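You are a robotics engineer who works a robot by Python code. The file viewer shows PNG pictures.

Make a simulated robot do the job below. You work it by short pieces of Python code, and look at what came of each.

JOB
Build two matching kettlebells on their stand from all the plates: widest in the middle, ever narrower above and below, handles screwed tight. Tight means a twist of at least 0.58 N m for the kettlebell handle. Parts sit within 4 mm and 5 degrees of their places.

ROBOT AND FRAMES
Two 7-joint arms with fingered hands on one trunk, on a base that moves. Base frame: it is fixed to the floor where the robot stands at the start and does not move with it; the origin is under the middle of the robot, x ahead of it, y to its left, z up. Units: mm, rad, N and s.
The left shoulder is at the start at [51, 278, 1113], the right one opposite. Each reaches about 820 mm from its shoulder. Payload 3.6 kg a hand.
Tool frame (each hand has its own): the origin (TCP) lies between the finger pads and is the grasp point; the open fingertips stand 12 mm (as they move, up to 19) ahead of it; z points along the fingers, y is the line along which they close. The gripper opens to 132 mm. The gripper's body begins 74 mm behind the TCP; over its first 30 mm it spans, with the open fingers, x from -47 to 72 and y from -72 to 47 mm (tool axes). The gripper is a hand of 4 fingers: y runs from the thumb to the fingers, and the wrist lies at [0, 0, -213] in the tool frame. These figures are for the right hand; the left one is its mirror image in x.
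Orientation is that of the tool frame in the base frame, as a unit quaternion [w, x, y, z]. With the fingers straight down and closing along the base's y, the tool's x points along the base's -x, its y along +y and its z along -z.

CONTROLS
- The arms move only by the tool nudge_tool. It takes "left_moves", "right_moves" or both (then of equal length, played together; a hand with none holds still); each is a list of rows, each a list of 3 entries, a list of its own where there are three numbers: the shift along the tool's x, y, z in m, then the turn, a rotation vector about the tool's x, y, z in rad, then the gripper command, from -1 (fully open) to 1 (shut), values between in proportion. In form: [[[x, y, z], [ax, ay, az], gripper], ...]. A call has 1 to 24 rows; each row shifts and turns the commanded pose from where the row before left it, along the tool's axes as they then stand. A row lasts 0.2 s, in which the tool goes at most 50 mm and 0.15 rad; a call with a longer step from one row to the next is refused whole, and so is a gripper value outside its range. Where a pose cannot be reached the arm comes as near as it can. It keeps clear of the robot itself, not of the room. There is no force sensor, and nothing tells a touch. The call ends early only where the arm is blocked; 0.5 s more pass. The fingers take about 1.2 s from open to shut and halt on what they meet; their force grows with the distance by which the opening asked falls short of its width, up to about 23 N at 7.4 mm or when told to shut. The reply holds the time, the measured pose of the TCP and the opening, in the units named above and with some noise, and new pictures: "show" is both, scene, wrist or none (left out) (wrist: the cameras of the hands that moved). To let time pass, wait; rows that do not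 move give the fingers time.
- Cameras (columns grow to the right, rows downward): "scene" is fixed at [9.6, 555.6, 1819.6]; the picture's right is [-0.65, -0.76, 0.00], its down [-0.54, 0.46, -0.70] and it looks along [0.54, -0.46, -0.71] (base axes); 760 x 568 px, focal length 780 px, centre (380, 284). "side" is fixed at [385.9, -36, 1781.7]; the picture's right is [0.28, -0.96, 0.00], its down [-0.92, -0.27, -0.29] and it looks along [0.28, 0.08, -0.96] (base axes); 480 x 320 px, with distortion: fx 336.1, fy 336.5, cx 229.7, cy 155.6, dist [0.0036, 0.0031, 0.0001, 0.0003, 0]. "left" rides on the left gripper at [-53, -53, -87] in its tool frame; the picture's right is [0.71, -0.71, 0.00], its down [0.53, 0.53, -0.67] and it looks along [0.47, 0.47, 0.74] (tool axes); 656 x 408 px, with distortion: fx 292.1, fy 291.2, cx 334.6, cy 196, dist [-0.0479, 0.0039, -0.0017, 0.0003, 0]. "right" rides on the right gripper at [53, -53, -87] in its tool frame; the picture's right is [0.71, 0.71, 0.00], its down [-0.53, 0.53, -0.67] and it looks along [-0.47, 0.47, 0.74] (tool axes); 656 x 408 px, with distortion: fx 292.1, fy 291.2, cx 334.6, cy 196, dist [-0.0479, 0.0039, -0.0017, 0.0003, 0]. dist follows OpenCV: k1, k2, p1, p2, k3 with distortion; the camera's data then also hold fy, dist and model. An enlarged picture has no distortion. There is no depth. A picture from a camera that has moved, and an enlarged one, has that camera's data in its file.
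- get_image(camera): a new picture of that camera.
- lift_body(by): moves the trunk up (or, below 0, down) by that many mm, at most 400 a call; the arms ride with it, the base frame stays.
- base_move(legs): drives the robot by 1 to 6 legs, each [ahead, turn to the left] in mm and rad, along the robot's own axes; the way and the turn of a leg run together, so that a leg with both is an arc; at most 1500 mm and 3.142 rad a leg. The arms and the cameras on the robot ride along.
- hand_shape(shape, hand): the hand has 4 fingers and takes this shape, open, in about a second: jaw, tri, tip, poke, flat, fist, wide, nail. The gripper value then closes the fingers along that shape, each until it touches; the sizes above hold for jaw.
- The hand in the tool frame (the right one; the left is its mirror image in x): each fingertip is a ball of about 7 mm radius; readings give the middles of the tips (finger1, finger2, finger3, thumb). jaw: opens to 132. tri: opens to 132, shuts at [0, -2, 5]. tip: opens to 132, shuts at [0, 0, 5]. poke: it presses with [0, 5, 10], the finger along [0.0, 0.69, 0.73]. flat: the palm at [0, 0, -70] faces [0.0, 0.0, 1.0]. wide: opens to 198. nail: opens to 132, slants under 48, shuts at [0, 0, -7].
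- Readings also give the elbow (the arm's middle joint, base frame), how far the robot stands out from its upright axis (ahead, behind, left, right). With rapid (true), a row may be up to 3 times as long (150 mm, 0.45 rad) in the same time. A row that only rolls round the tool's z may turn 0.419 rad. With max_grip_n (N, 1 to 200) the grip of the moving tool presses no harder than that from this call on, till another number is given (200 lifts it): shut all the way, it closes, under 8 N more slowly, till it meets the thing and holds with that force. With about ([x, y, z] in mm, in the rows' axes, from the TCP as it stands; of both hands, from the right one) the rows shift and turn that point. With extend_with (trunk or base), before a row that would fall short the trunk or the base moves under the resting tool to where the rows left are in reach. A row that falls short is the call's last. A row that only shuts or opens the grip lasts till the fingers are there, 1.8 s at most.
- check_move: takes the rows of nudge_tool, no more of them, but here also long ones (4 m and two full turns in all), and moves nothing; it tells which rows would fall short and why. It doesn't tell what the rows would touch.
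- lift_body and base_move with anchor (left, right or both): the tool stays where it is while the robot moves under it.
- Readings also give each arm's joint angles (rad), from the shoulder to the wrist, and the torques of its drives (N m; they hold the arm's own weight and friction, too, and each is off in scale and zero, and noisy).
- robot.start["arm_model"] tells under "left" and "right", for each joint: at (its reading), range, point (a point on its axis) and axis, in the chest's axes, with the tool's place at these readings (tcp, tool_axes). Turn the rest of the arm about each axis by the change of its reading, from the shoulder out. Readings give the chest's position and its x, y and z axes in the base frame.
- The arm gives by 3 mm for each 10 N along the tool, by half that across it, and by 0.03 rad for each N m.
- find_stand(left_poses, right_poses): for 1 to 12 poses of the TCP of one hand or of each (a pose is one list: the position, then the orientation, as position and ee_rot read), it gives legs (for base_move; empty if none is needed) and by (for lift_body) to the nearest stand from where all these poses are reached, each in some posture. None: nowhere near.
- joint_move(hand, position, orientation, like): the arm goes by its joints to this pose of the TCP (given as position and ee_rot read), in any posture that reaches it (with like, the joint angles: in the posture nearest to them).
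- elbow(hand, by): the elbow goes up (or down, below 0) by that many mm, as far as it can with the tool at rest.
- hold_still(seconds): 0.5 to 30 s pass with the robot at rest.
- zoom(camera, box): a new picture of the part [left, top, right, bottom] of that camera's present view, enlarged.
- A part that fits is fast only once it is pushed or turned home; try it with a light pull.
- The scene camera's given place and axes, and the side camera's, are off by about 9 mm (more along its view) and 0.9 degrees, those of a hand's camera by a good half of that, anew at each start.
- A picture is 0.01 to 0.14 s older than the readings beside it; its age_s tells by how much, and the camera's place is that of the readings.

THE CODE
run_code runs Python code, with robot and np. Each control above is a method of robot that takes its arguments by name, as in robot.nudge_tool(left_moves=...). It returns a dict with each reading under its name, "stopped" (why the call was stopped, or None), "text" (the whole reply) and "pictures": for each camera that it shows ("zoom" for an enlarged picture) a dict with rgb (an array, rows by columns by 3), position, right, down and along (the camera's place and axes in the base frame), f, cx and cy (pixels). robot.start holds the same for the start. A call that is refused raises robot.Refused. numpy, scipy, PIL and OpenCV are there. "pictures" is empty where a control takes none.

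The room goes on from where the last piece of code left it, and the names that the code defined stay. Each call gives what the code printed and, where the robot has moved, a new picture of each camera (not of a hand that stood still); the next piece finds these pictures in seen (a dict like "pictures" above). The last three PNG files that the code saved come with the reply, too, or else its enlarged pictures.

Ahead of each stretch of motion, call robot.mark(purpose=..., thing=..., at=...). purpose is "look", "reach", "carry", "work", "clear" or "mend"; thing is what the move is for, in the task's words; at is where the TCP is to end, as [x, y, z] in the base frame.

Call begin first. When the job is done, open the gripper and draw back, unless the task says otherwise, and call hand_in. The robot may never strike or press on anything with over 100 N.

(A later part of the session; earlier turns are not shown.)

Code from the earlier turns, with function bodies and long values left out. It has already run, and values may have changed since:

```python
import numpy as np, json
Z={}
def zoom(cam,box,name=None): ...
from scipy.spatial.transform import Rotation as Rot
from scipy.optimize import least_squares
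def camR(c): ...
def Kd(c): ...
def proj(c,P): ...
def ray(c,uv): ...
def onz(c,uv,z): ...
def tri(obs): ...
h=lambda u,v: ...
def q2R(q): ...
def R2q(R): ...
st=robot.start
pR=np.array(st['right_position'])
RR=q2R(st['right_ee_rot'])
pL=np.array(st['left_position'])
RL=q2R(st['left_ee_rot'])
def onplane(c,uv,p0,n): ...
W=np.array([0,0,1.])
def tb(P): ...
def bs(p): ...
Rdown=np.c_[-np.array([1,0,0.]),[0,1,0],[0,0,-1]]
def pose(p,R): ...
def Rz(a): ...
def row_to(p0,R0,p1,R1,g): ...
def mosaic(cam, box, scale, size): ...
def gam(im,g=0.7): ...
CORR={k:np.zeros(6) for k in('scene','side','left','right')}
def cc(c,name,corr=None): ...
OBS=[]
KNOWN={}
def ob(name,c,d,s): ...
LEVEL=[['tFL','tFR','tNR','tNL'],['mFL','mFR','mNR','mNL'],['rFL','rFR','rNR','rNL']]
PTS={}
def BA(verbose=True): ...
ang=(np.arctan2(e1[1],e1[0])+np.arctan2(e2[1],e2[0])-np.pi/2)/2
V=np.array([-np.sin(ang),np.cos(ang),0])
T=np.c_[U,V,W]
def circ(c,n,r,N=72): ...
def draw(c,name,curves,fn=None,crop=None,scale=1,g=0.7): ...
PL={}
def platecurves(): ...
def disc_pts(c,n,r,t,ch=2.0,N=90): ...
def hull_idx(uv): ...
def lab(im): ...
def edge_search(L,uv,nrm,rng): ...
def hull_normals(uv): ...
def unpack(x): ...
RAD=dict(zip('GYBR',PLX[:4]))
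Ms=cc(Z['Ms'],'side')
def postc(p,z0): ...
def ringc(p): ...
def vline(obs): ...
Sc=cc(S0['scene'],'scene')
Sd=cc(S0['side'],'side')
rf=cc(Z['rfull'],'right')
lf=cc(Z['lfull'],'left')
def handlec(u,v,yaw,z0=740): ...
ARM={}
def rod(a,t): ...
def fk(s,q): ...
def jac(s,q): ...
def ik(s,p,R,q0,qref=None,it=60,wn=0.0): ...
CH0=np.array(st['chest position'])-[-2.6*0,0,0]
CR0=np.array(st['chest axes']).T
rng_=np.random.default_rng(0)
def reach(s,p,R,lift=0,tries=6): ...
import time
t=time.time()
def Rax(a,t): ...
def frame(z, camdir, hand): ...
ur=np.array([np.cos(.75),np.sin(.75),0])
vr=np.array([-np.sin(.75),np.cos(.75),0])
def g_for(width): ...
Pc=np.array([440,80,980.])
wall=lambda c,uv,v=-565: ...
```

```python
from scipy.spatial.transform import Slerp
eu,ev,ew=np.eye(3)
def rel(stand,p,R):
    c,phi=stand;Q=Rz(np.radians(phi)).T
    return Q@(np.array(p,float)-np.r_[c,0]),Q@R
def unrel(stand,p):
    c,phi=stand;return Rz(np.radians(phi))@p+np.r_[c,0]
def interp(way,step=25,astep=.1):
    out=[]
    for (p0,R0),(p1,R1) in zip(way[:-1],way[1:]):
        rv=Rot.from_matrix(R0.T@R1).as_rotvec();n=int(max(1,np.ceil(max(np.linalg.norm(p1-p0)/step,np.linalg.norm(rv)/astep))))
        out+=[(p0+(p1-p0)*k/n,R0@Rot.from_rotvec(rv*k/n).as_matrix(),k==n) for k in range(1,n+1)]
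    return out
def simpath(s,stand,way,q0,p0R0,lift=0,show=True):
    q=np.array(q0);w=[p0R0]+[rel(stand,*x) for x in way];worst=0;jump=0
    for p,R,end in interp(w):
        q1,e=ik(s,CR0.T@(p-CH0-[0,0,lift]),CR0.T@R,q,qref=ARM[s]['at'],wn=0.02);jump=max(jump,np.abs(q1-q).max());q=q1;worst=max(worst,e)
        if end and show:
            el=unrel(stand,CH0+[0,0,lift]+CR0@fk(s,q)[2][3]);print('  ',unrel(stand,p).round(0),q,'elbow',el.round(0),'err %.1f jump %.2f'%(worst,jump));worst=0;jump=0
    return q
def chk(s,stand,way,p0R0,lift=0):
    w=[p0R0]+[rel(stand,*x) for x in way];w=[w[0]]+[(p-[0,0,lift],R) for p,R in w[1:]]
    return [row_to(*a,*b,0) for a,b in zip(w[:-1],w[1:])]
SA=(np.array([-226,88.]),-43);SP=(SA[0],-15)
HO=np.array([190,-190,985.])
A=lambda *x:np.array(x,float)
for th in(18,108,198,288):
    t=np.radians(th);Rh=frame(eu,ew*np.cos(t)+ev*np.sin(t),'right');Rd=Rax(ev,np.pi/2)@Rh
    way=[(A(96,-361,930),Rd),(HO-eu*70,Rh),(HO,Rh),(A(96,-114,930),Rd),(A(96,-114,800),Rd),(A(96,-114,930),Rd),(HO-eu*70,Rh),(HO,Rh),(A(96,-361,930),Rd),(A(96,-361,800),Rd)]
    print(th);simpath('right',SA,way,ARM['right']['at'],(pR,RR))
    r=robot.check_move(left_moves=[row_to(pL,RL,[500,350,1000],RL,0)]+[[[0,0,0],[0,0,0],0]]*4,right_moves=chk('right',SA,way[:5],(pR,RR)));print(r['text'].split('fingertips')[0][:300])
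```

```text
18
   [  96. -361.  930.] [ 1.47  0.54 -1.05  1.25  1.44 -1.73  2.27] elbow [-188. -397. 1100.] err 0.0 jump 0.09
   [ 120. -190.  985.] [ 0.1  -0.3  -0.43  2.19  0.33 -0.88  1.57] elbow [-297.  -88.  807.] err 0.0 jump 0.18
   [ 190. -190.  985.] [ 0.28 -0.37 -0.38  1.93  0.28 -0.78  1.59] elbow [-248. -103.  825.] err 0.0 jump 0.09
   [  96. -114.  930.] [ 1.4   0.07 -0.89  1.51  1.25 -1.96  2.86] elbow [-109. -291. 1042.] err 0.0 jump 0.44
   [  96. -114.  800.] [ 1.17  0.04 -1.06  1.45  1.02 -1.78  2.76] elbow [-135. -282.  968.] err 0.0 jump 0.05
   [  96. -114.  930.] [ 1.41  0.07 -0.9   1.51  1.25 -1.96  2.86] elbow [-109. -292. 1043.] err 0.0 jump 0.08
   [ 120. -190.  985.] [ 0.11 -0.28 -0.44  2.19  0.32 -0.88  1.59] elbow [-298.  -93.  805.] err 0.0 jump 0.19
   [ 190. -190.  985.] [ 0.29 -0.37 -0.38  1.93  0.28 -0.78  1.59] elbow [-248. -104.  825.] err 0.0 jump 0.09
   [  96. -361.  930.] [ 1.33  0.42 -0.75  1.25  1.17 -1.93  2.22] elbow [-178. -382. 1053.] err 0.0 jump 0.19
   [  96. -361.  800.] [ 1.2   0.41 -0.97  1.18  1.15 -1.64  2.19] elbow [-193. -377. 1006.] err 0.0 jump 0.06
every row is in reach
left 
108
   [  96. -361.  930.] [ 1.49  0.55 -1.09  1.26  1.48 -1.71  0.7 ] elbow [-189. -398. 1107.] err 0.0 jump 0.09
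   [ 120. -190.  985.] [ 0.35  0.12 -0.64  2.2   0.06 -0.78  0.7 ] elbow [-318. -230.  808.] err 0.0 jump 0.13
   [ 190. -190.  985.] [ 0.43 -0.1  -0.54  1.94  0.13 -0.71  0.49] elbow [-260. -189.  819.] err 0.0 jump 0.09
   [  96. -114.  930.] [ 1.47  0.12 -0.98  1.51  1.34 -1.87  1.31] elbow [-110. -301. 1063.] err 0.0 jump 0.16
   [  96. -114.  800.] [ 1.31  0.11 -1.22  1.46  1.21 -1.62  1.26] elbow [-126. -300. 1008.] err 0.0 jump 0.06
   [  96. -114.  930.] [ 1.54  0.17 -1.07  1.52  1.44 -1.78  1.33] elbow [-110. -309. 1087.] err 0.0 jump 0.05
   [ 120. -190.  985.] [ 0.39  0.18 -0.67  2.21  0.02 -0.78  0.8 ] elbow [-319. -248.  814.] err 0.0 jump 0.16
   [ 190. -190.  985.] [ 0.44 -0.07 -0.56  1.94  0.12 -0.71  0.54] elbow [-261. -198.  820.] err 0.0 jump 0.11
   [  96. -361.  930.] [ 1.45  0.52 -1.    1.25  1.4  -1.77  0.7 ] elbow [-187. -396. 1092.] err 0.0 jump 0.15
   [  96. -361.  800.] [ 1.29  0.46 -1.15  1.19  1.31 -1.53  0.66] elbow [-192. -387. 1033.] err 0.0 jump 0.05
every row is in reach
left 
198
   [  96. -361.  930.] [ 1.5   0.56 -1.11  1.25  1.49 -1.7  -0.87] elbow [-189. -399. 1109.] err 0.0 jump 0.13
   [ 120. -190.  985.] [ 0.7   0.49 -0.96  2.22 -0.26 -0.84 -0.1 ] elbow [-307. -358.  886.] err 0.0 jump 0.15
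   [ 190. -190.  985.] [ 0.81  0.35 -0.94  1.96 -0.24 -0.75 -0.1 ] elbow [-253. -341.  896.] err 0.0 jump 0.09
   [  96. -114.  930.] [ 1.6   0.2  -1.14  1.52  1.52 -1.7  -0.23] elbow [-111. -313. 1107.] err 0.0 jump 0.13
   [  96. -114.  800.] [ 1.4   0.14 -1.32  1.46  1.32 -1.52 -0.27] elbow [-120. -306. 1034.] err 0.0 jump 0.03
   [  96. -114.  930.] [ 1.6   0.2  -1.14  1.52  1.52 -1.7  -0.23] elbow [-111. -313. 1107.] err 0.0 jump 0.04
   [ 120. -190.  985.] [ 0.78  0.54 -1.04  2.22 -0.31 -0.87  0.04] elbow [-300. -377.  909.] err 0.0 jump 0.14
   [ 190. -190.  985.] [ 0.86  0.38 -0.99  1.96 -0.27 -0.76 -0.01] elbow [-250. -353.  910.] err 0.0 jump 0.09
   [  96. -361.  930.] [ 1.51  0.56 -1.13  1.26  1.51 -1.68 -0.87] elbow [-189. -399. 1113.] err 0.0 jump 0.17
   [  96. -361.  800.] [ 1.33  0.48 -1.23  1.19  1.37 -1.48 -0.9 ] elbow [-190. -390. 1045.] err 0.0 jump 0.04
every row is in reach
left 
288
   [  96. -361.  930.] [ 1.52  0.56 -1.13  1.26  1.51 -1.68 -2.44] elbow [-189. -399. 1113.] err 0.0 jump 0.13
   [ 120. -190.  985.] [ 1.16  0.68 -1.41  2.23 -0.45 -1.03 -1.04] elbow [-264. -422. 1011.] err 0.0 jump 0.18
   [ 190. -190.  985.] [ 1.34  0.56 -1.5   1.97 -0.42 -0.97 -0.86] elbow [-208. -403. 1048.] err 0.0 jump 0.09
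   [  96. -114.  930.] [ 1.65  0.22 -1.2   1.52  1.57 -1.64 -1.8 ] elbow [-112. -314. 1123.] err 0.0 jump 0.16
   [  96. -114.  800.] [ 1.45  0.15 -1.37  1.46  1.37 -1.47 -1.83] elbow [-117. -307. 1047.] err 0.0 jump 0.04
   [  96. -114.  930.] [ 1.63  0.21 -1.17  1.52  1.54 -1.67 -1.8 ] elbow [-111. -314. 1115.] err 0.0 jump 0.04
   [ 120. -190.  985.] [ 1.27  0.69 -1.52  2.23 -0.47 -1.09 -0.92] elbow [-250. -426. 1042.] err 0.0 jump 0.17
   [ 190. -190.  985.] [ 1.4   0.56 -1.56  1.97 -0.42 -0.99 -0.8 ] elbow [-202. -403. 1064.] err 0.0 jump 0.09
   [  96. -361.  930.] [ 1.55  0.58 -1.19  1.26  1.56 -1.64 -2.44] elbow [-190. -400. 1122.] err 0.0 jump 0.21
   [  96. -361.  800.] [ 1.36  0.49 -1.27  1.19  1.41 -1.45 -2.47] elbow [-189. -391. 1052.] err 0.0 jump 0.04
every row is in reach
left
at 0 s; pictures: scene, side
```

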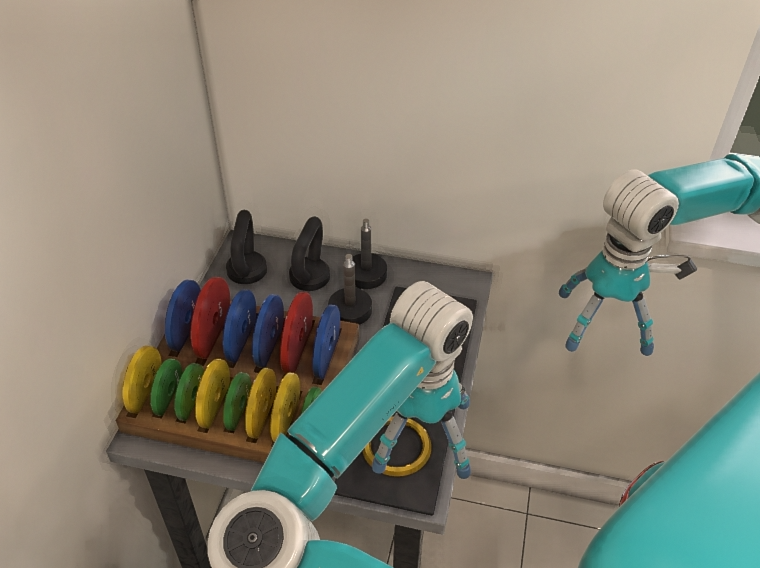

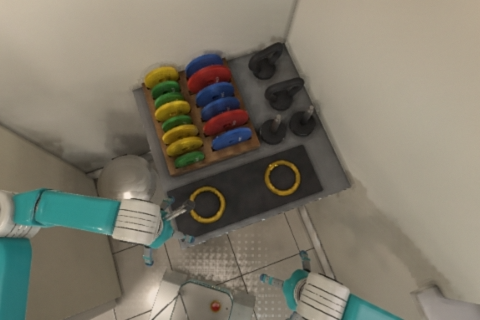

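```python
def Rpinch(al,be):
    al,be=np.radians([al,be])
    R=frame([0,-np.sin(al),-np.cos(al)],-ev,'left')
    return Rax(np.cross([0,-np.sin(al),-np.cos(al)],eu),be)@R
print(Rpinch(35,10)[:,2])
HO=A(260,-170,980)
for n,al,be in(('G1',35,4),('B1',35,0),('B4',40,0),('R5',45,4),('B6',50,10),('G7',35,4),('Y8',35,14)):
    p=PL[n]+[0,0,RAD[n[0]]-20];R=Rpinch(al,be);z=R[:,2];p=p-8*z
    way=[(p-z*60,R),(p,R),(p+[0,0,110],R),(HO+[0,0,40],Rpinch(35,0))]
    print(n);simpath('left',SA,way,ARM['left']['at'],(pL,RL))
    r=robot.check_move(right_moves=[row_to(pR,RR,[350,-350,1000],RR,0)]+[[[0,0,0],[0,0,0],0]]*3,left_moves=chk('left',SA,way,(pL,RL)));print(r['text'].split('fingertips')[0][:300])
Rd=frame(-ew,ev,'right')
way=[(A(240,-489,930),Rd),(A(240,-489,850),Rd),(A(240,-489,880),Rd),(A(96,-114,880),Rd),(A(96,-114,855),Rd),(A(96,-114,920),Rd),(A(247,-389,920),Rd),(A(247,-389,850),Rd),(A(96,-361,855),Rd)]
simpath('right',SP,way,ARM['right']['at'],(pR,RR))
r=robot.check_move(left_moves=[row_to(pL,RL,[400,350,1000],RL,0)]+[[[0,0,0],[0,0,0],0]]*8,right_moves=chk('right',SP,way,(pR,RR)));print(r['text'].split('fingertips')[0][:300])
```

```text
[ 0.17 -0.56 -0.81]
G1
   [233. -68. 873.] [ 0.78  1.14 -0.79  2.26 -2.11  1.14 -0.36] elbow [ 292.  333. 1022.] err 0.0 jump 0.14
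   [ 237. -102.  824.] [ 0.78  1.   -0.89  2.11 -2.24  1.08 -0.38] elbow [287. 302. 990.] err 0.0 jump 0.05
   [ 237. -102.  934.] [ 0.97  1.08 -0.76  2.18 -1.97  1.26 -0.35] elbow [ 305.  290. 1047.] err 0.0 jump 0.05
   [ 260. -170. 1020.] [ 1.23  0.92 -0.72  1.84 -1.76  1.38 -0.51] elbow [ 309.  215. 1083.] err 0.0 jump 0.08
every row is in reach
left 
B1
   [ 251. -209.  906.] [ 1.11  0.79 -0.87  1.75 -1.98  1.19 -0.52] elbow [ 295.  194. 1027.] err 0.0 jump 0.12
   [ 251. -244.  857.] [ 1.1   0.67 -0.96  1.58 -2.04  1.09 -0.56] elbow [ 281.  165. 1008.] err 0.0 jump 0.06
   [ 251. -244.  967.] [ 1.28  0.73 -0.87  1.62 -1.89  1.26 -0.53] elbow [ 292.  155. 1066.] err 0.0 jump 0.04
   [ 260. -170. 1020.] [ 1.24  0.93 -0.73  1.84 -1.75  1.37 -0.51] elbow [ 309.  216. 1087.] err 0.0 jump 0.06
every row is in reach
left 
B4
   [ 406. -205.  903.] [ 1.1   0.8  -0.77  1.23 -1.71  1.06 -1.12] elbow [ 297.  198. 1031.] err 0.0 jump 0.12
   [ 406. -243.  857.] [ 1.13  0.65 -0.82  1.01 -1.72  0.97 -1.22] elbow [ 280.  154. 1017.] err 0.0 jump 0.09
   [ 406. -243.  967.] [ 1.29  0.73 -0.79  1.07 -1.68  1.14 -1.12] elbow [ 293.  154. 1072.] err 0.0 jump 0.03
   [ 260. -170. 1020.] [ 1.24  0.93 -0.74  1.84 -1.75  1.37 -0.51] elbow [ 309.  216. 1087.] err 0.0 jump 0.15
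every row is in reach
left 
R5
   [ 453. -200.  914.] [ 1.1   0.81 -0.73  1.13 -1.69  0.97 -1.24] elbow [ 298.  201. 1032.] err 0.0 jump 0.12
   [ 457. -243.  872.] [ 1.16  0.63 -0.76  0.84 -1.67  0.9  -1.39] elbow [ 279.  147. 1024.] err 0.0 jump 0.11
   [ 457. -243.  982.] [ 1.31  0.72 -0.76  0.91 -1.65  1.06 -1.26] elbow [ 292.  149. 1078.] err 0.0 jump 0.04
   [ 260. -170. 1020.] [ 1.24  0.93 -0.74  1.84 -1.75  1.37 -0.51] elbow [ 309.  217. 1087.] err 0.0 jump 0.16
every row is in reach
left 
B6
   [ 498. -197.  894.] [ 1.07  0.78 -0.72  1.   -1.68  0.8  -1.34] elbow [ 294.  200. 1020.] err 0.0 jump 0.16
   [ 508. -242.  856.] [ 1.19  0.54 -0.7   0.55 -1.58  0.76 -1.65] elbow [ 268.  122. 1023.] err 0.0 jump 0.20
   [ 508. -242.  966.] [ 1.3   0.68 -0.75  0.74 -1.63  0.9  -1.41] elbow [ 287.  140. 1071.] err 0.0 jump 0.08
   [ 260. -170. 1020.] [ 1.24  0.94 -0.74  1.84 -1.75  1.36 -0.51] elbow [ 310.  217. 1088.] err 0.0 jump 0.19
every row is in reach
left 
G7
   [477. -68. 873.] [ 0.91  1.06 -0.69  1.31 -1.62  1.08 -1.31] elbow [ 301.  294. 1032.] err 0.0 jump 0.12
   [ 481. -102.  824.] [ 0.94  0.91 -0.74  1.13 -1.66  1.01 -1.38] elbow [ 296.  253. 1009.] err 0.0 jump 0.07
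   [ 481. -102.  934.] [ 1.08  1.01 -0.7   1.22 -1.62  1.19 -1.27] elbow [ 309.  258. 1060.] err 0.0 jump 0.04
   [ 260. -170. 1020.] [ 1.23  0.93 -0.72  1.84 -1.76  1.38 -0.51] elbow [ 309.  215. 1084.] err 0.0 jump 0.10
every row is in reach
left 
Y8
   [506. -69. 889.] [ 0.96  1.1  -0.77  1.35 -1.76  0.98 -1.16] elbow [ 305.  297. 1048.] err 0.0 jump 0.10
   [ 520. -102.  841.] [ 1.    0.94 -0.83  1.13 -1.78  0.9  -1.26] elbow [ 301.  252. 1026.] err 0.0 jump 0.08
   [ 520. -102.  951.] [ 1.15  1.04 -0.79  1.2  -1.73  1.09 -1.2 ] elbow [ 311.  255. 1077.] err 0.0 jump 0.04
   [ 260. -170. 1020.] [ 1.24  0.93 -0.73  1.84 -1.76  1.37 -0.51] elbow [ 309.  216. 1086.] err 0.0 jump 0.09
every row is in reach
left 
   [ 240. -489.  930.] [ 1.38  0.95 -1.04  0.83  1.47 -1.67  0.67] elbow [ -42. -428. 1116.] err 0.0 jump 0.13
   [ 240. -489.  850.] [ 1.26  0.9  -1.06  0.81  1.45 -1.53  0.66] elbow [ -42. -425. 1078.] err 0.0 jump 0.04
   [ 240. -489.  880.] [ 1.3   0.93 -1.06  0.83  1.46 -1.58  0.67] elbow [ -43. -428. 1092.] err 0.0 jump 0.03
   [  96. -114.  880.] [ 1.22  0.68 -1.03  2.07  1.41 -1.77  2.08] elbow [  -8. -379. 1039.] err 0.0 jump 0.17
   [  96. -114.  855.] [ 1.16  0.67 -1.05  2.06  1.34 -1.76  2.06] elbow [ -14. -378. 1022.] err 0.0 jump 0.07
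   [  96. -114.  920.] [ 1.29  0.69 -0.96  2.07  1.5  -1.83  2.11] elbow [  -1. -377. 1062.] err 0.0 jump 0.06
   [ 247. -389.  920.] [ 1.33  0.92 -1.01  1.16  1.47 -1.69  1.01] elbow [ -39. -425. 1102.] err 0.0 jump 0.12
   [ 247. -389.  850.] [ 1.23  0.88 -1.04  1.14  1.42 -1.57  1.  ] elbow [ -41. -422. 1069.] err 0.0 jump 0.04
   [  96. -361.  855.] [ 0.97  1.29 -0.94  1.93  1.48 -1.53  1.36] elbow [-161. -493. 1083.] err 0.0 jump 0.15
every row is in reach
left
at 0 s; pictures: scene, side
```

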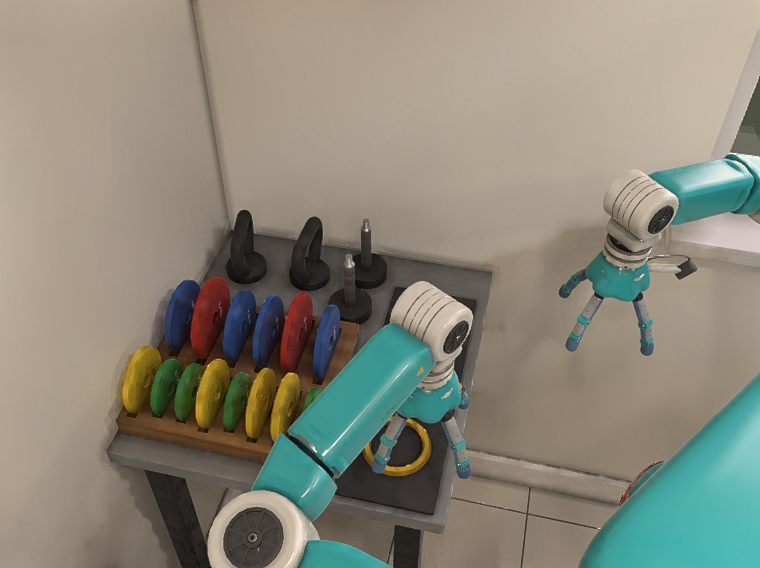

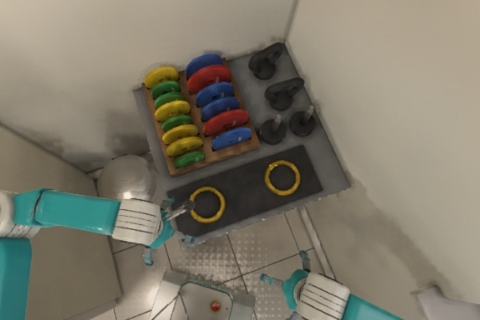

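```python
LAST={k:v for k,v in st.items() if k!='pictures'};LOG=[]
def upd(r):
    LAST.update({k:v for k,v in r.items() if k not in('pictures',)});LOG.append({k:v for k,v in r.items() if k not in('pictures',)});return r
def cur(s): return tb(LAST[s+'_position']),T.T@q2R(LAST[s+'_ee_rot'])
def tips(s):
    p,R=cur(s);return p+np.array(LAST[s+'_fingertips'])@R.T
def status(*hands):
    for s in hands or('left','right'):
        p,R=cur(s);print(s,'p',p.round(1),'z',R[:,2].round(3).tolist(),'w',LAST[s+'_grip_width'],'elbow',tb(LAST[s+'_elbow']).round(0),'q',np.array(LAST[s+'_joint angles']))
        print('   tips',LAST[s+'_fingertips'],'tq',LAST[s+'_joint torques'])
    b=LAST['robot x, y, heading'];print('t',LAST['clock'],'stopped',LAST['stopped'],'base',tb([b[0],b[1],0])[:2],np.degrees(b[2]-ang).round(1),'chest',LAST['chest position'])
def mark(purpose,thing,p): robot.mark(purpose=purpose,thing=thing,at=[float(round(x,1)) for x in bs(p)])
mark('reach','kettlebell base with post',[247,-389,850])
r=upd(robot.base_move(legs=[[125.8,0.394]]))
print(r['text']);status()
```

```text
clock: 2.2
left_position: [452.3, 282.5, 976.2]
left_ee_rot: [-0.001, -0.196, 0.981, 0.0]
left_grip_width: 131.8
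left_shape: jaw
left_fingertips: [[-72.9, 0.4, 5.0], [-0.9, 72.7, 5.1], [73.0, 0.4, 5.3], [0.0, -73.0, 5.5]]
left_joint angles: [1.403, 0.747, -0.904, 1.943, -1.517, 1.874, -0.105]
left_joint torques: [13.92, 3.11, 5.0, -0.2, 0.02, -0.1, -0.11]
left_elbow: [292.3, 511.5, 1104.0]
right_position: [546.6, -36.6, 984.6]
right_ee_rot: [-0.001, -0.195, 0.981, 0.0]
right_grip_width: 132.1
right_shape: jaw
right_fingertips: [[72.1, 0.2, 4.9], [0.2, 72.0, 4.8], [-71.9, -0.2, 5.1], [-0.9, -72.9, 4.6]]
right_joint angles: [1.363, 1.056, -0.881, 2.164, 1.761, -1.803, -0.155]
right_joint torques: [10.58, 4.53, 3.85, -1.26, -0.15, 0.27, 0.01]
right_elbow: [585.6, -312.4, 1130.7]
trunk travel left (down, up): [-375.0, 301.0]
robot x, y, heading: [130.5, 10.5, 0.397]
stands out: [481.0, 251.0, 463.0, 544.0]
chest position: [141.2, 16.5, 1098.4]
chest axes: [[0.9227, 0.3821, -0.0505], [-0.3826, 0.9239, -0.0001], [0.0466, 0.0194, 0.9987]]
left p [177.7 102.7 976.2] z [-0.002, 0.001, -1.0] w 131.8 elbow [ 181.  382. 1104.] q [ 1.4   0.75 -0.9   1.94 -1.52  1.87 -0.1 ]
   tips [[-72.9, 0.4, 5.0], [-0.9, 72.7, 5.1], [73.0, 0.4, 5.3], [0.0, -73.0, 5.5]] tq [13.92, 3.11, 5.0, -0.2, 0.02, -0.1, -0.11]
right p [  68.4 -211.6  984.6] z [-0.002, 0.001, -1.0] w 132.1 elbow [ -61. -459. 1131.] q [ 1.36  1.06 -0.88  2.16  1.76 -1.8  -0.15]
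   tips [[72.1, 0.2, 4.9], [0.2, 72.0, 4.8], [-71.9, -0.2, 5.1], [-0.9, -72.9, 4.6]] tq [10.58, 4.53, 3.85, -1.26, -0.15, 0.27, 0.01]
t 2.2 stopped None base [-242.34   69.05] -12.9 chest [141.2, 16.5, 1098.4]
at 2 s; pictures: scene, right, left, side
```

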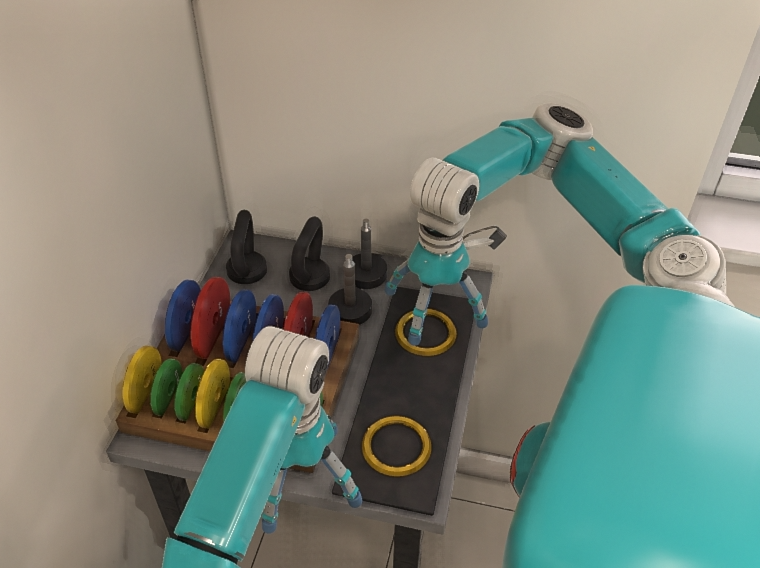

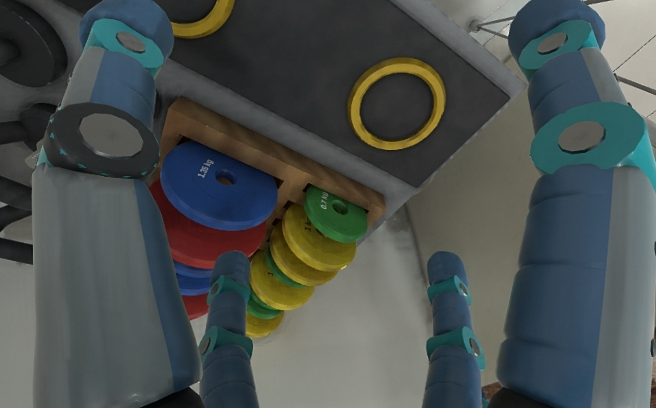

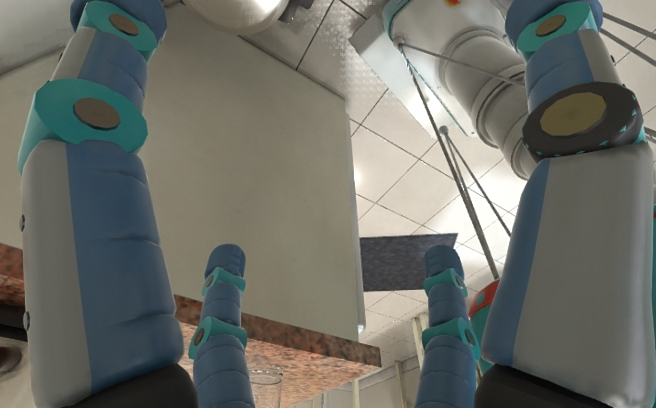

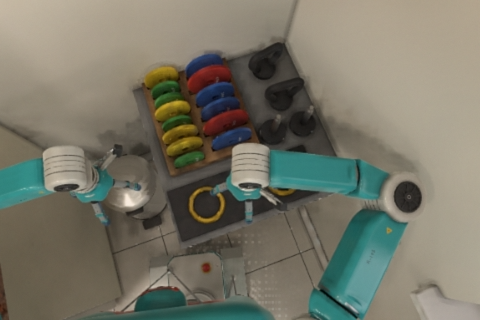

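```python
Z['Mr2']=mosaic('right',[140,0,540,300],3.5,(656,408))
Z['Ms2']=mosaic('side',[80,130,300,300],6,(480,320))
Z['Mc2']=mosaic('scene',[250,260,510,545],4.5,(760,568))
tp=[bs(p) for p in np.vstack([tips('left'),tips('right')])]
pts=[(p,(255,0,0)) for p in tp]+[(PTS[n],(0,255,255)) for n in PTS if n[0] in 'tmr' or n in('G1','B1')]
draw(Z['Mr2'],'right',pts,'o1.png');draw(Z['Ms2'],'side',pts,'o2.png');draw(Z['Mc2'],'scene',pts,'o3.png');
for n,k in(('Ms2','side'),('Mc2','scene')): print(proj(cc(Z[n],k),tp).round(0).tolist())
print({n:proj(cc(Z['Mr2'],'right'),PTS[n])[0].round(0).tolist() for n in('tNL','mNL','mFL','rNR','rNL','B1','G1')})
```

```text
[[149.0, 187.0], [-31.0, 380.0], [155.0, 545.0], [337.0, 341.0], [1009.0, 532.0], [805.0, 370.0], [963.0, 177.0], [1166.0, 327.0]]
[[-3.0, 878.0], [79.0, 1200.0], [461.0, 1089.0], [354.0, 778.0], [1035.0, 282.0], [738.0, 357.0], [631.0, 138.0], [912.0, 67.0]]
{'tNL': [1335.0, 293.0], 'mNL': [1273.0, 334.0], 'mFL': [949.0, 643.0], 'rNR': [115.0, 371.0], 'rNL': [849.0, 718.0], 'B1': [311.0, 605.0], 'G1': [693.0, 707.0]}
at 2 s; pictures: o1.png, o2.png, o3.png
```

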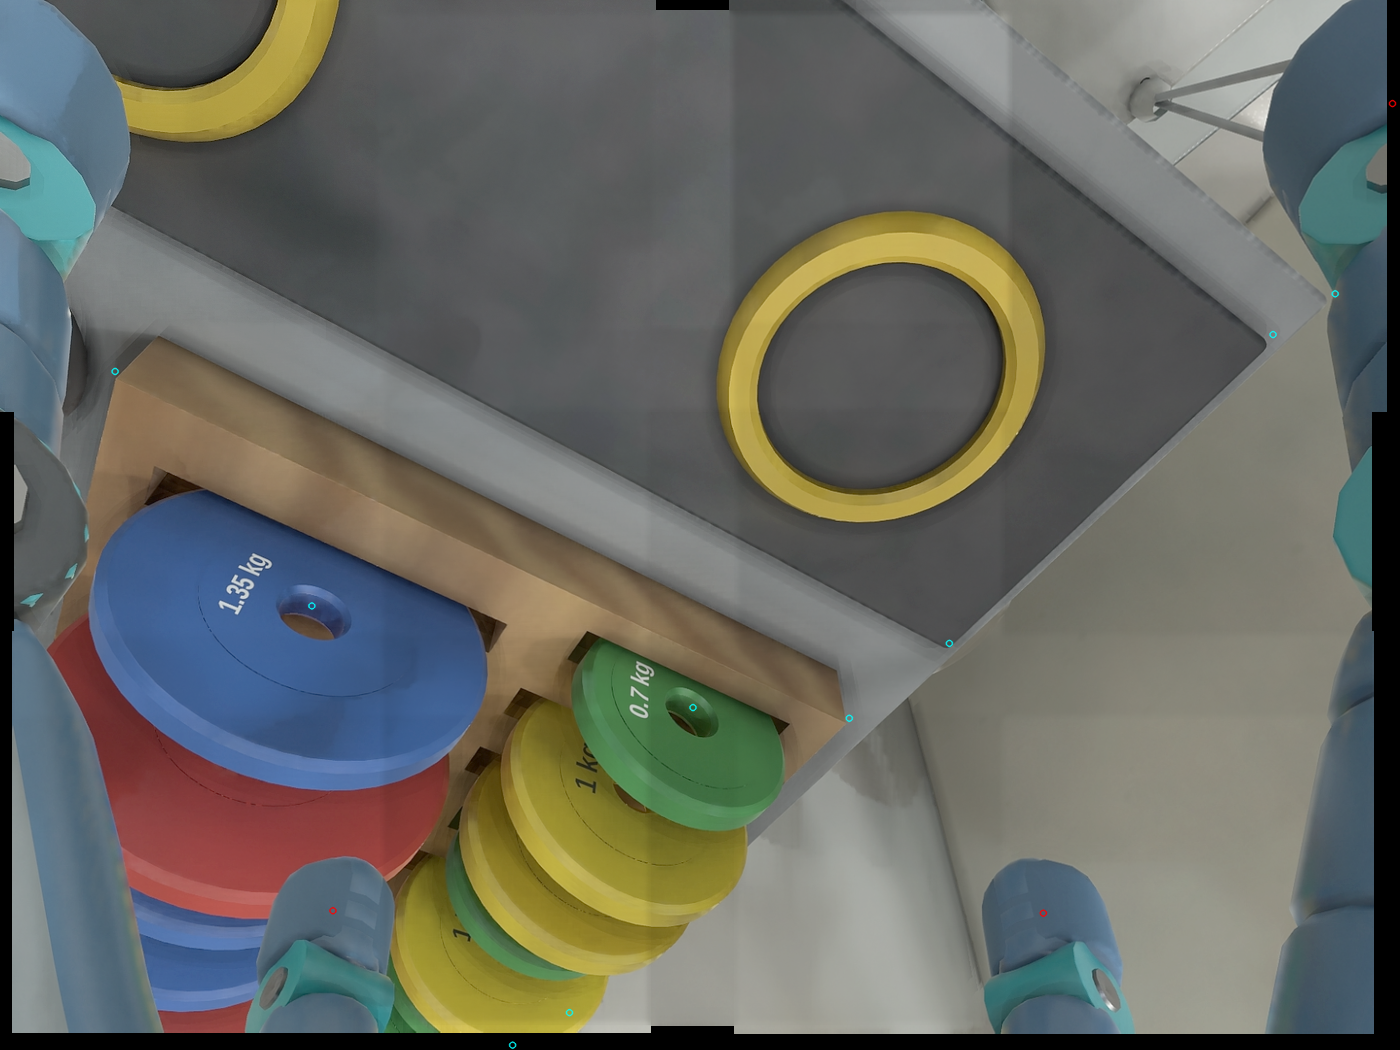

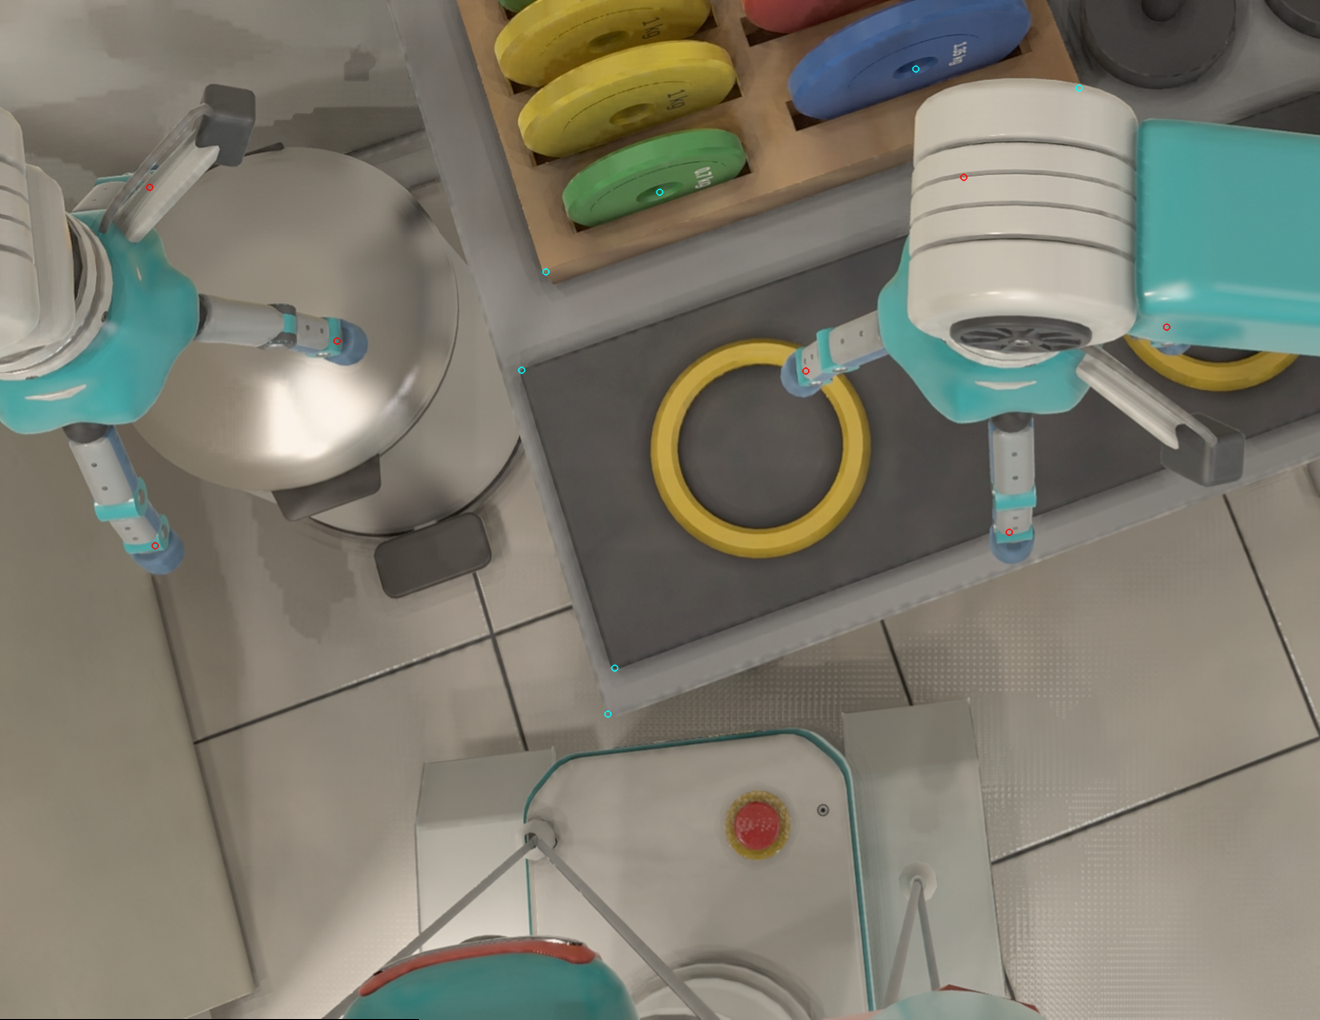

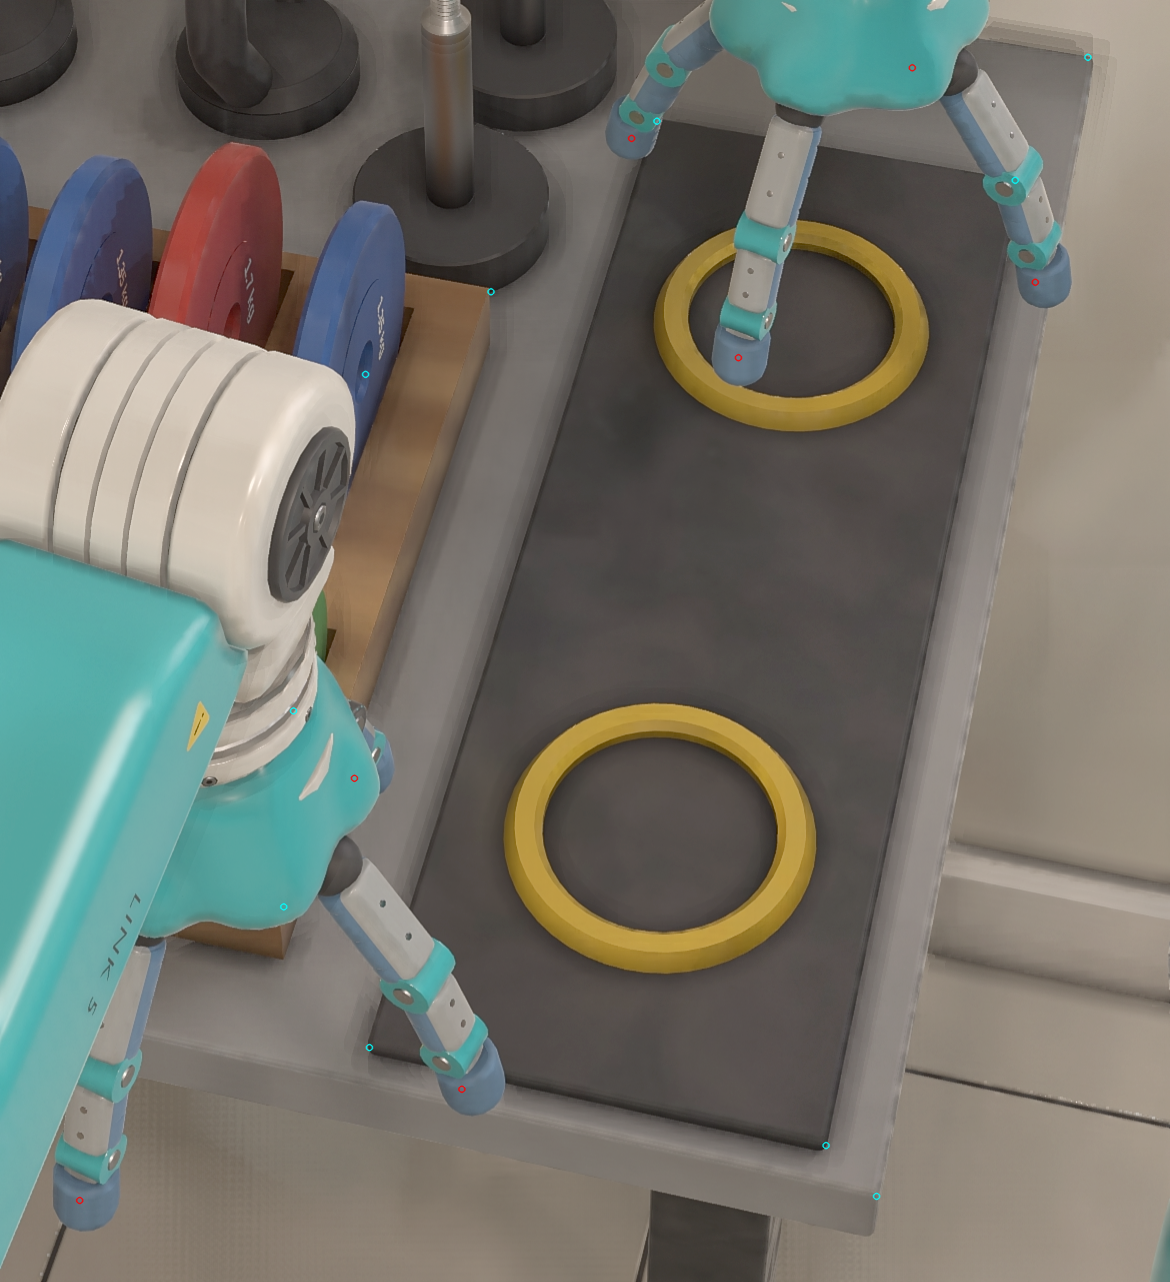

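```python
TIPD={}
def addtips(tag,s,rd):
    p=np.array(rd[s+'_position']);R=q2R(rd[s+'_ee_rot'])
    for i,t in enumerate(rd[s+'_fingertips']):
        t=np.array(t);n=tag%i;KNOWN[n]=p+R@t;TIPD[n]=(R@np.r_[t[:2]/np.linalg.norm(t[:2]),0],R[:,2])
addtips('L%d','left',st);addtips('R%dt','right',st);addtips('La%d','left',LAST);addtips('Ra%d','right',LAST)
ob('right',Z['Mr2'],dict(tNL=(1327,300),mNL=(1269,345),mFL=(948,649),rNR=(116,377),rNL=(847,724),B1=(313,610),G1=(692,712)),2.5)
ob('side',Z['Ms2'],dict(tNL=(608,716),mNL=(614,669),La3=(343,342),La2=(159,550),Ra0=(1012,540),Ra1=(803,374)),2)
ob('scene',Z['Mc2'],dict(La1=(86,1200),La2=(473,1085),Ra0=(1044,281),Ra1=(740,358),Ra2=(631,133),mFL=(370,1049)),3)
VIS=np.zeros(2)
def BA(verbose=True):
    global VIS
    names=sorted(set(o[2] for o in OBS))
    X0=[]
    for n in names:
        os_=[(cc(o[1],o[0]),o[3]) for o in OBS if o[2]==n]
        X0.append(PTS[n] if n in PTS else KNOWN[n] if n in KNOWN else tri(os_)[0] if len(os_)>1 else onz(os_[0][0],os_[0][1],740))
    cams=list(CORR);groups={}
    for j,o in enumerate(OBS): groups.setdefault(id(o[1]),[]).append(j)
    hg=[k for k,g in groups.items() if OBS[g[0]][0] in('left','right')]
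    x0=np.r_[np.concatenate([CORR[k] for k in cams]),VIS,np.zeros(6*len(hg)),np.ravel(X0)];n0=26+6*len(hg)
    def res(x):
        corr={k:x[6*i:6*i+6] for i,k in enumerate(cams)};P=dict(zip(names,x[n0:].reshape(-1,3)));dv=dict(zip(hg,x[26:n0].reshape(-1,6)))
        r=np.zeros((len(OBS),2))
        for k,g in groups.items():
            o=OBS[g[0]];c=cc(o[1],o[0],{o[0]:corr[o[0]]+dv.get(k,0)})
            r[g]=(proj(c,[P[OBS[j][2]] for j in g])-np.array([OBS[j][3] for j in g]))/np.array([OBS[j][4] for j in g])[:,None]
        out=[r.ravel(),x[24:26]/3,(x[26:n0].reshape(-1,6)/[.4,.4,.4,.0012,.0012,.0012]).ravel()]
        for k in cams:
            s=(np.array([6,6,10,.01,.01,.01]) if k in('scene','side') else np.array([3,3,7,.006,.006,.006]))
            out.append(corr[k]/s)
        for n in names:
            if n in KNOWN: out.append((P[n]-KNOWN[n]-(TIPD[n][0]*x[24]+TIPD[n][1]*x[25] if n in TIPD else 0))/0.6)
        for L in LEVEL:
            z=np.array([P[n][2] for n in L]);out.append((z-z.mean())/0.5)
        return np.concatenate(out)
    s=least_squares(res,x0,loss='soft_l1',x_scale='jac',ftol=1e-5)
    for i,k in enumerate(cams): CORR[k]=s.x[6*i:6*i+6]
    VIS=s.x[24:26];PTS.update(dict(zip(names,s.x[n0:].reshape(-1,3))))
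    r=res(s.x)[:2*len(OBS)].reshape(-1,2)
    if verbose:
        for k in cams: print(k,CORR[k][:3],np.degrees(CORR[k][3:]))
        print('vis',VIS,'rms',np.sqrt((r**2).mean()),[(OBS[j][0],OBS[j][2],r[j].round(1).tolist()) for j in range(len(OBS)) if np.abs(r[j]).max()>1.5])
BA()
for n in PTS:
    if n not in KNOWN: print(n,tb(PTS[n]))
```

```text
scene [ 6.35 -6.28 -1.17] [-0.05  0.73  0.22]
side [ 4.93 -1.67  5.48] [-0.67  0.41  0.15]
left [ 0.43 -0.28 11.58] [-0.34 -0.02 -0.02]
right [-1.69 -1.16 11.48] [-0.   -0.26  0.04]
vis [ 1.71 -2.64] rms 0.4724025049385479 [('side', 'mNR', [0.1, 1.6]), ('side', 'L3', [1.5, 0.5]), ('scene', 'mNR', [-1.8, -0.6]), ('right', 'R0t', [-1.8, 0.1])]
B1 [ 245.03 -248.04  808.19]
B3 [ 349.33 -247.81  808.79]
B4 [ 401.05 -247.1   809.93]
G1 [ 231.99 -105.59  790.89]
G7 [ 478.33 -106.48  792.09]
R2 [ 298.38 -248.7   812.99]
R5 [ 453.55 -247.56  817.79]
Y2 [ 274.04 -107.08  795.58]
Y3 [ 314.16 -105.55  799.05]
Y5 [ 396.61 -106.43  800.71]
Y8 [ 518.42 -105.63  802.06]
mFL [178.37  -8.39 745.64]
mFR [ 178.64 -466.99  745.65]
mNL [ 19.83  -8.94 745.66]
mNR [  23.27 -467.78  745.62]
pA [ 249.52 -389.6   881.64]
pB [ 242.94 -489.43  882.71]
rFL [547.35 -37.69 774.23]
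rFR [ 547.35 -329.78  774.25]
rNL [216.44 -37.9  774.28]
rNR [ 217.19 -329.73  774.25]
tFL [553.6    1.23 738.2 ]
tFR [ 552.9  -556.23  738.13]
tNL [  0.14   1.24 738.09]
tNR [   3.41 -557.01  738.15]
at 2 s; pictures: none, as the robot has not moved
```

```python
GRIP={'left':-1.,'right':-1.}
def wp(p,R=None,g=None,v=45,w=.13,r=0,hold=0): return dict(p=np.array(p,float),R=R,g=g,v=v,w=w,r=r,hold=hold)
def plan(p0,R0,g0,wps,acc=.45):
    """flowing path through way points (table frame); r rounds a corner, r=0 stops there. Returns one (p,R,g) per row."""
    out=[];i=0;p,R,g=p0,R0,g0
    while i<len(wps):
        j=i
        while j<len(wps)-1 and wps[j]['r']>0: j+=1
        seg=wps[i:j+1];P=[p];Rs=[R];G=[]
        for w in seg:
            P.append(w['p']);Rs.append(Rs[-1] if w['R'] is None else w['R']);g=g if w['g'] is None else w['g'];G.append(g)
        n=len(seg);P=np.array(P);sl=Slerp(np.arange(n+1),Rot.from_matrix(np.array(Rs)))
        s=np.linspace(0,n,200*n+1);pos=np.stack([np.interp(s,np.arange(n+1),P[:,k]) for k in range(3)],1)
        for k in range(1,n):
            a,b=np.linalg.norm(P[k]-P[k-1]),np.linalg.norm(P[k+1]-P[k]);rr=seg[k-1]['r']
            if a<1e-6 or b<1e-6: continue
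            fa,fb=min(.5,rr/a),min(.5,rr/b);A0=P[k]+(P[k-1]-P[k])*fa;B0=P[k]+(P[k+1]-P[k])*fb
            m=(s>=k-fa)&(s<=k+fb);t=np.where(s[m]<k,.5+.5*(s[m]-k)/fa,.5+.5*(s[m]-k)/fb)[:,None]
            pos[m]=(1-t)**2*A0+2*t*(1-t)*P[k]+t*t*B0
        rot=sl(s);idx=np.minimum((s[:-1]+1e-9).astype(int),n-1)
        dp=np.linalg.norm(np.diff(pos,axis=0),axis=1);da=(rot[:-1].inv()*rot[1:]).magnitude()
        dl=np.maximum(np.maximum(dp/45,da/.13),1e-9)
        vm=dl/np.maximum(np.maximum(dp/np.array([w['v'] for w in seg])[idx],da/np.array([w['w'] for w in seg])[idx]),1e-9)
        v=np.r_[0,np.minimum(vm[:-1],vm[1:]),0]
        for k in range(1,len(v)): v[k]=min(v[k],np.sqrt(v[k-1]**2+2*acc*dl[k-1]))
        for k in range(len(v)-2,-1,-1): v[k]=min(v[k],np.sqrt(v[k+1]**2+2*acc*dl[k]))
        t=np.r_[0,np.cumsum(2*dl/np.maximum(v[:-1]+v[1:],1e-9))];N=max(1,int(np.ceil(t[-1]-.05)))
        for k in range(1,N+1):
            sk=np.interp(t[-1]*k/N,t,s);pk=np.array([np.interp(sk,s,pos[:,m]) for m in range(3)])
            s0=np.interp(t[-1]*(k-.5)/N,t,s)
            out.append((pk,sl(min(sk,n)).as_matrix(),G[min(int(s0),n-1)]))
        p,R=P[-1],Rs[-1];out+= [(p,R,g)]*seg[-1]['hold'];i=j+1
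    return out
def rows_of(p,R,seq):
    rows=[]
    for p1,R1,g in seq: rows.append(row_to(p,R,p1,R1,g));p,R=p1,R1
    return rows
def go(left=None,right=None,delay=(0,0),sync=False,dry=False,**kw):
    seq={}
    for s,w,d in(('left',left,delay[0]),('right',right,delay[1])):
        if w: p,R=cur(s);seq[s]=[(p,R,GRIP[s])]*d+plan(p,R,GRIP[s],w)
    N=max(len(x) for x in seq.values())
    rows={}
    for s in seq:
        x=seq[s]+[seq[s][-1]]*(N-len(seq[s]));rows[s]=rows_of(*cur(s),x)
    if dry:
        print(N,'rows');
        if N<=24: print(robot.check_move(**{s+'_moves':rows[s] for s in rows})['text'].split('fingertips')[0][:400])
        return seq
    nc=int(np.ceil(N/24))
    for k in range(nc):
        a,b=(k*24,min(N,k*24+24))
        r=upd(robot.nudge_tool(**{s+'_moves':rows[s][a:b] for s in rows},**kw))
        for s in rows: GRIP[s]=rows[s][b-1][2]
        if r['stopped'] or any('short' in k_ for k_ in r): print('!!',r['text']);break
    for s in seq:
        p,R=cur(s);print(s,'rows',N,'err',(p-seq[s][-1][0]).round(1),'rot deg',np.degrees(Rot.from_matrix(R@seq[s][-1][1].T).as_rotvec()).round(2))
    return r
def grip(s,g,**kw):
    r=upd(robot.nudge_tool(**{s+'_moves':[[[0,0,0],[0,0,0],float(g)]]},**kw));GRIP[s]=float(g);return r
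Rpost=frame(-ew,-eu,'right')
pA=tb(PTS['pA']);pB=tb(PTS['pB'])
w=[wp([pA[0],pA[1],925],Rpost,g_for(56))]
go(right=w,dry=True)
go(right=w);status('right')
```

```text
8 rows
every row is in reach
right 
right rows 8 err [-1.2 -0.9  0.8] rot deg [0.16 0.01 0.08]
right p [ 248.3 -390.5  925.8] z [-0.0, 0.003, -1.0] w 55.8 elbow [ -37. -435. 1112.] q [ 1.38  0.94 -1.07  1.16  1.52 -1.67 -0.52]
   tips [[34.0, 0.3, 6.1], [0.0, 33.8, 4.9], [-34.1, 0.3, 5.0], [0.8, -34.3, 4.3]] tq [15.23, 5.82, 3.73, 0.06, -0.16, 0.15, 0.09]
t 4.3 stopped None base [-242.39   68.97] -12.9 chest [140.9, 17.0, 1095.1]
at 4 s; pictures: scene, right, side
```

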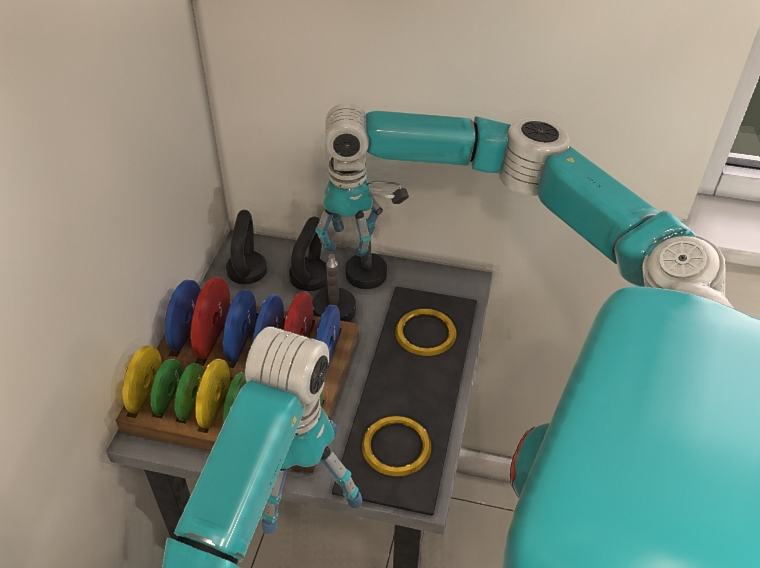

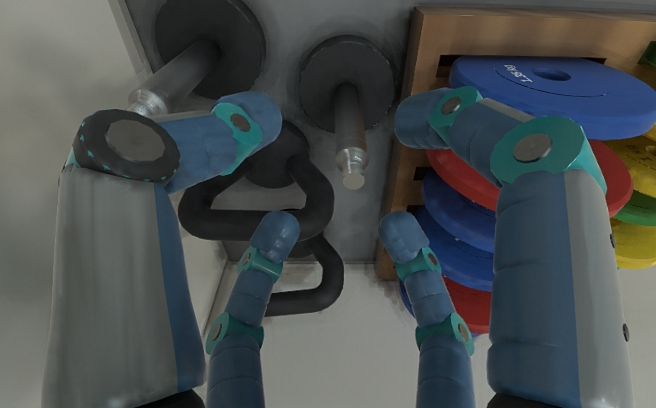

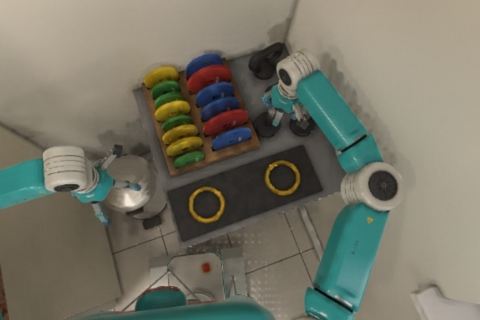

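```python
Z['Mr3']=mosaic('right',[130,0,530,330],3.5,(656,408))
Z['c3']=zoom('scene',[280,200,420,330]);Z['s4']=zoom('side',[235,70,335,150])
def postc(p,z0=740):
    return [circ(bs([p[0],p[1],z0+z]),W,r) for r,z in((40.5,0),(40.5,23),(10,23),(10,121),(6,127),(6,141.5))]
pts=[(PTS[n],(0,255,255)) for n in PTS if n not in KNOWN]+postc(pA)+postc(pB)
draw(Z['Mr3'],'right',pts,'o1.png');draw(Z['c3'],'scene',pts,'o2.png',scale=1.5);draw(Z['s4'],'side',pts,'o3.png',scale=2);
print(LOG[-1]['text'])
```

```text
clock: 4.3
left_position: [451.8, 282.6, 976.0]
left_ee_rot: [-0.001, -0.196, 0.981, 0.0]
left_grip_width: 131.8
left_shape: jaw
left_fingertips: [[-72.9, 0.4, 5.0], [-0.9, 72.7, 5.1], [73.0, 0.4, 5.3], [0.0, -73.0, 5.5]]
left_joint angles: [1.407, 0.749, -0.901, 1.943, -1.511, 1.878, -0.103]
left_joint torques: [14.23, 3.01, 5.09, -0.43, 0.07, -0.05, -0.11]
left_elbow: [298.2, 509.3, 1099.7]
right_position: [797.0, -77.2, 925.8]
right_ee_rot: [-0.001, 0.081, 0.997, 0.001]
right_grip_width: 55.8
right_shape: jaw
right_fingertips: [[34.0, 0.3, 6.1], [0.0, 33.8, 4.9], [-34.1, 0.3, 5.0], [0.8, -34.3, 4.3]]
right_joint angles: [1.382, 0.944, -1.072, 1.161, 1.52, -1.674, -0.524]
right_joint torques: [15.23, 5.82, 3.73, 0.06, -0.16, 0.15, 0.09]
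right_elbow: [591.3, -279.8, 1111.9]
right joints allow a turn about the tool's z of: [3.491, -2.443]
trunk travel left (down, up): [-375.0, 301.0]
robot x, y, heading: [130.5, 10.4, 0.397]
stands out: [641.0, 259.0, 463.0, 515.0]
chest position: [140.9, 17.0, 1095.1]
chest axes: [[0.9227, 0.3821, -0.0517], [-0.3826, 0.9239, 0.0], [0.0477, 0.0198, 0.9987]]
at 4 s; pictures: o1.png, o2.png, o3.png
```

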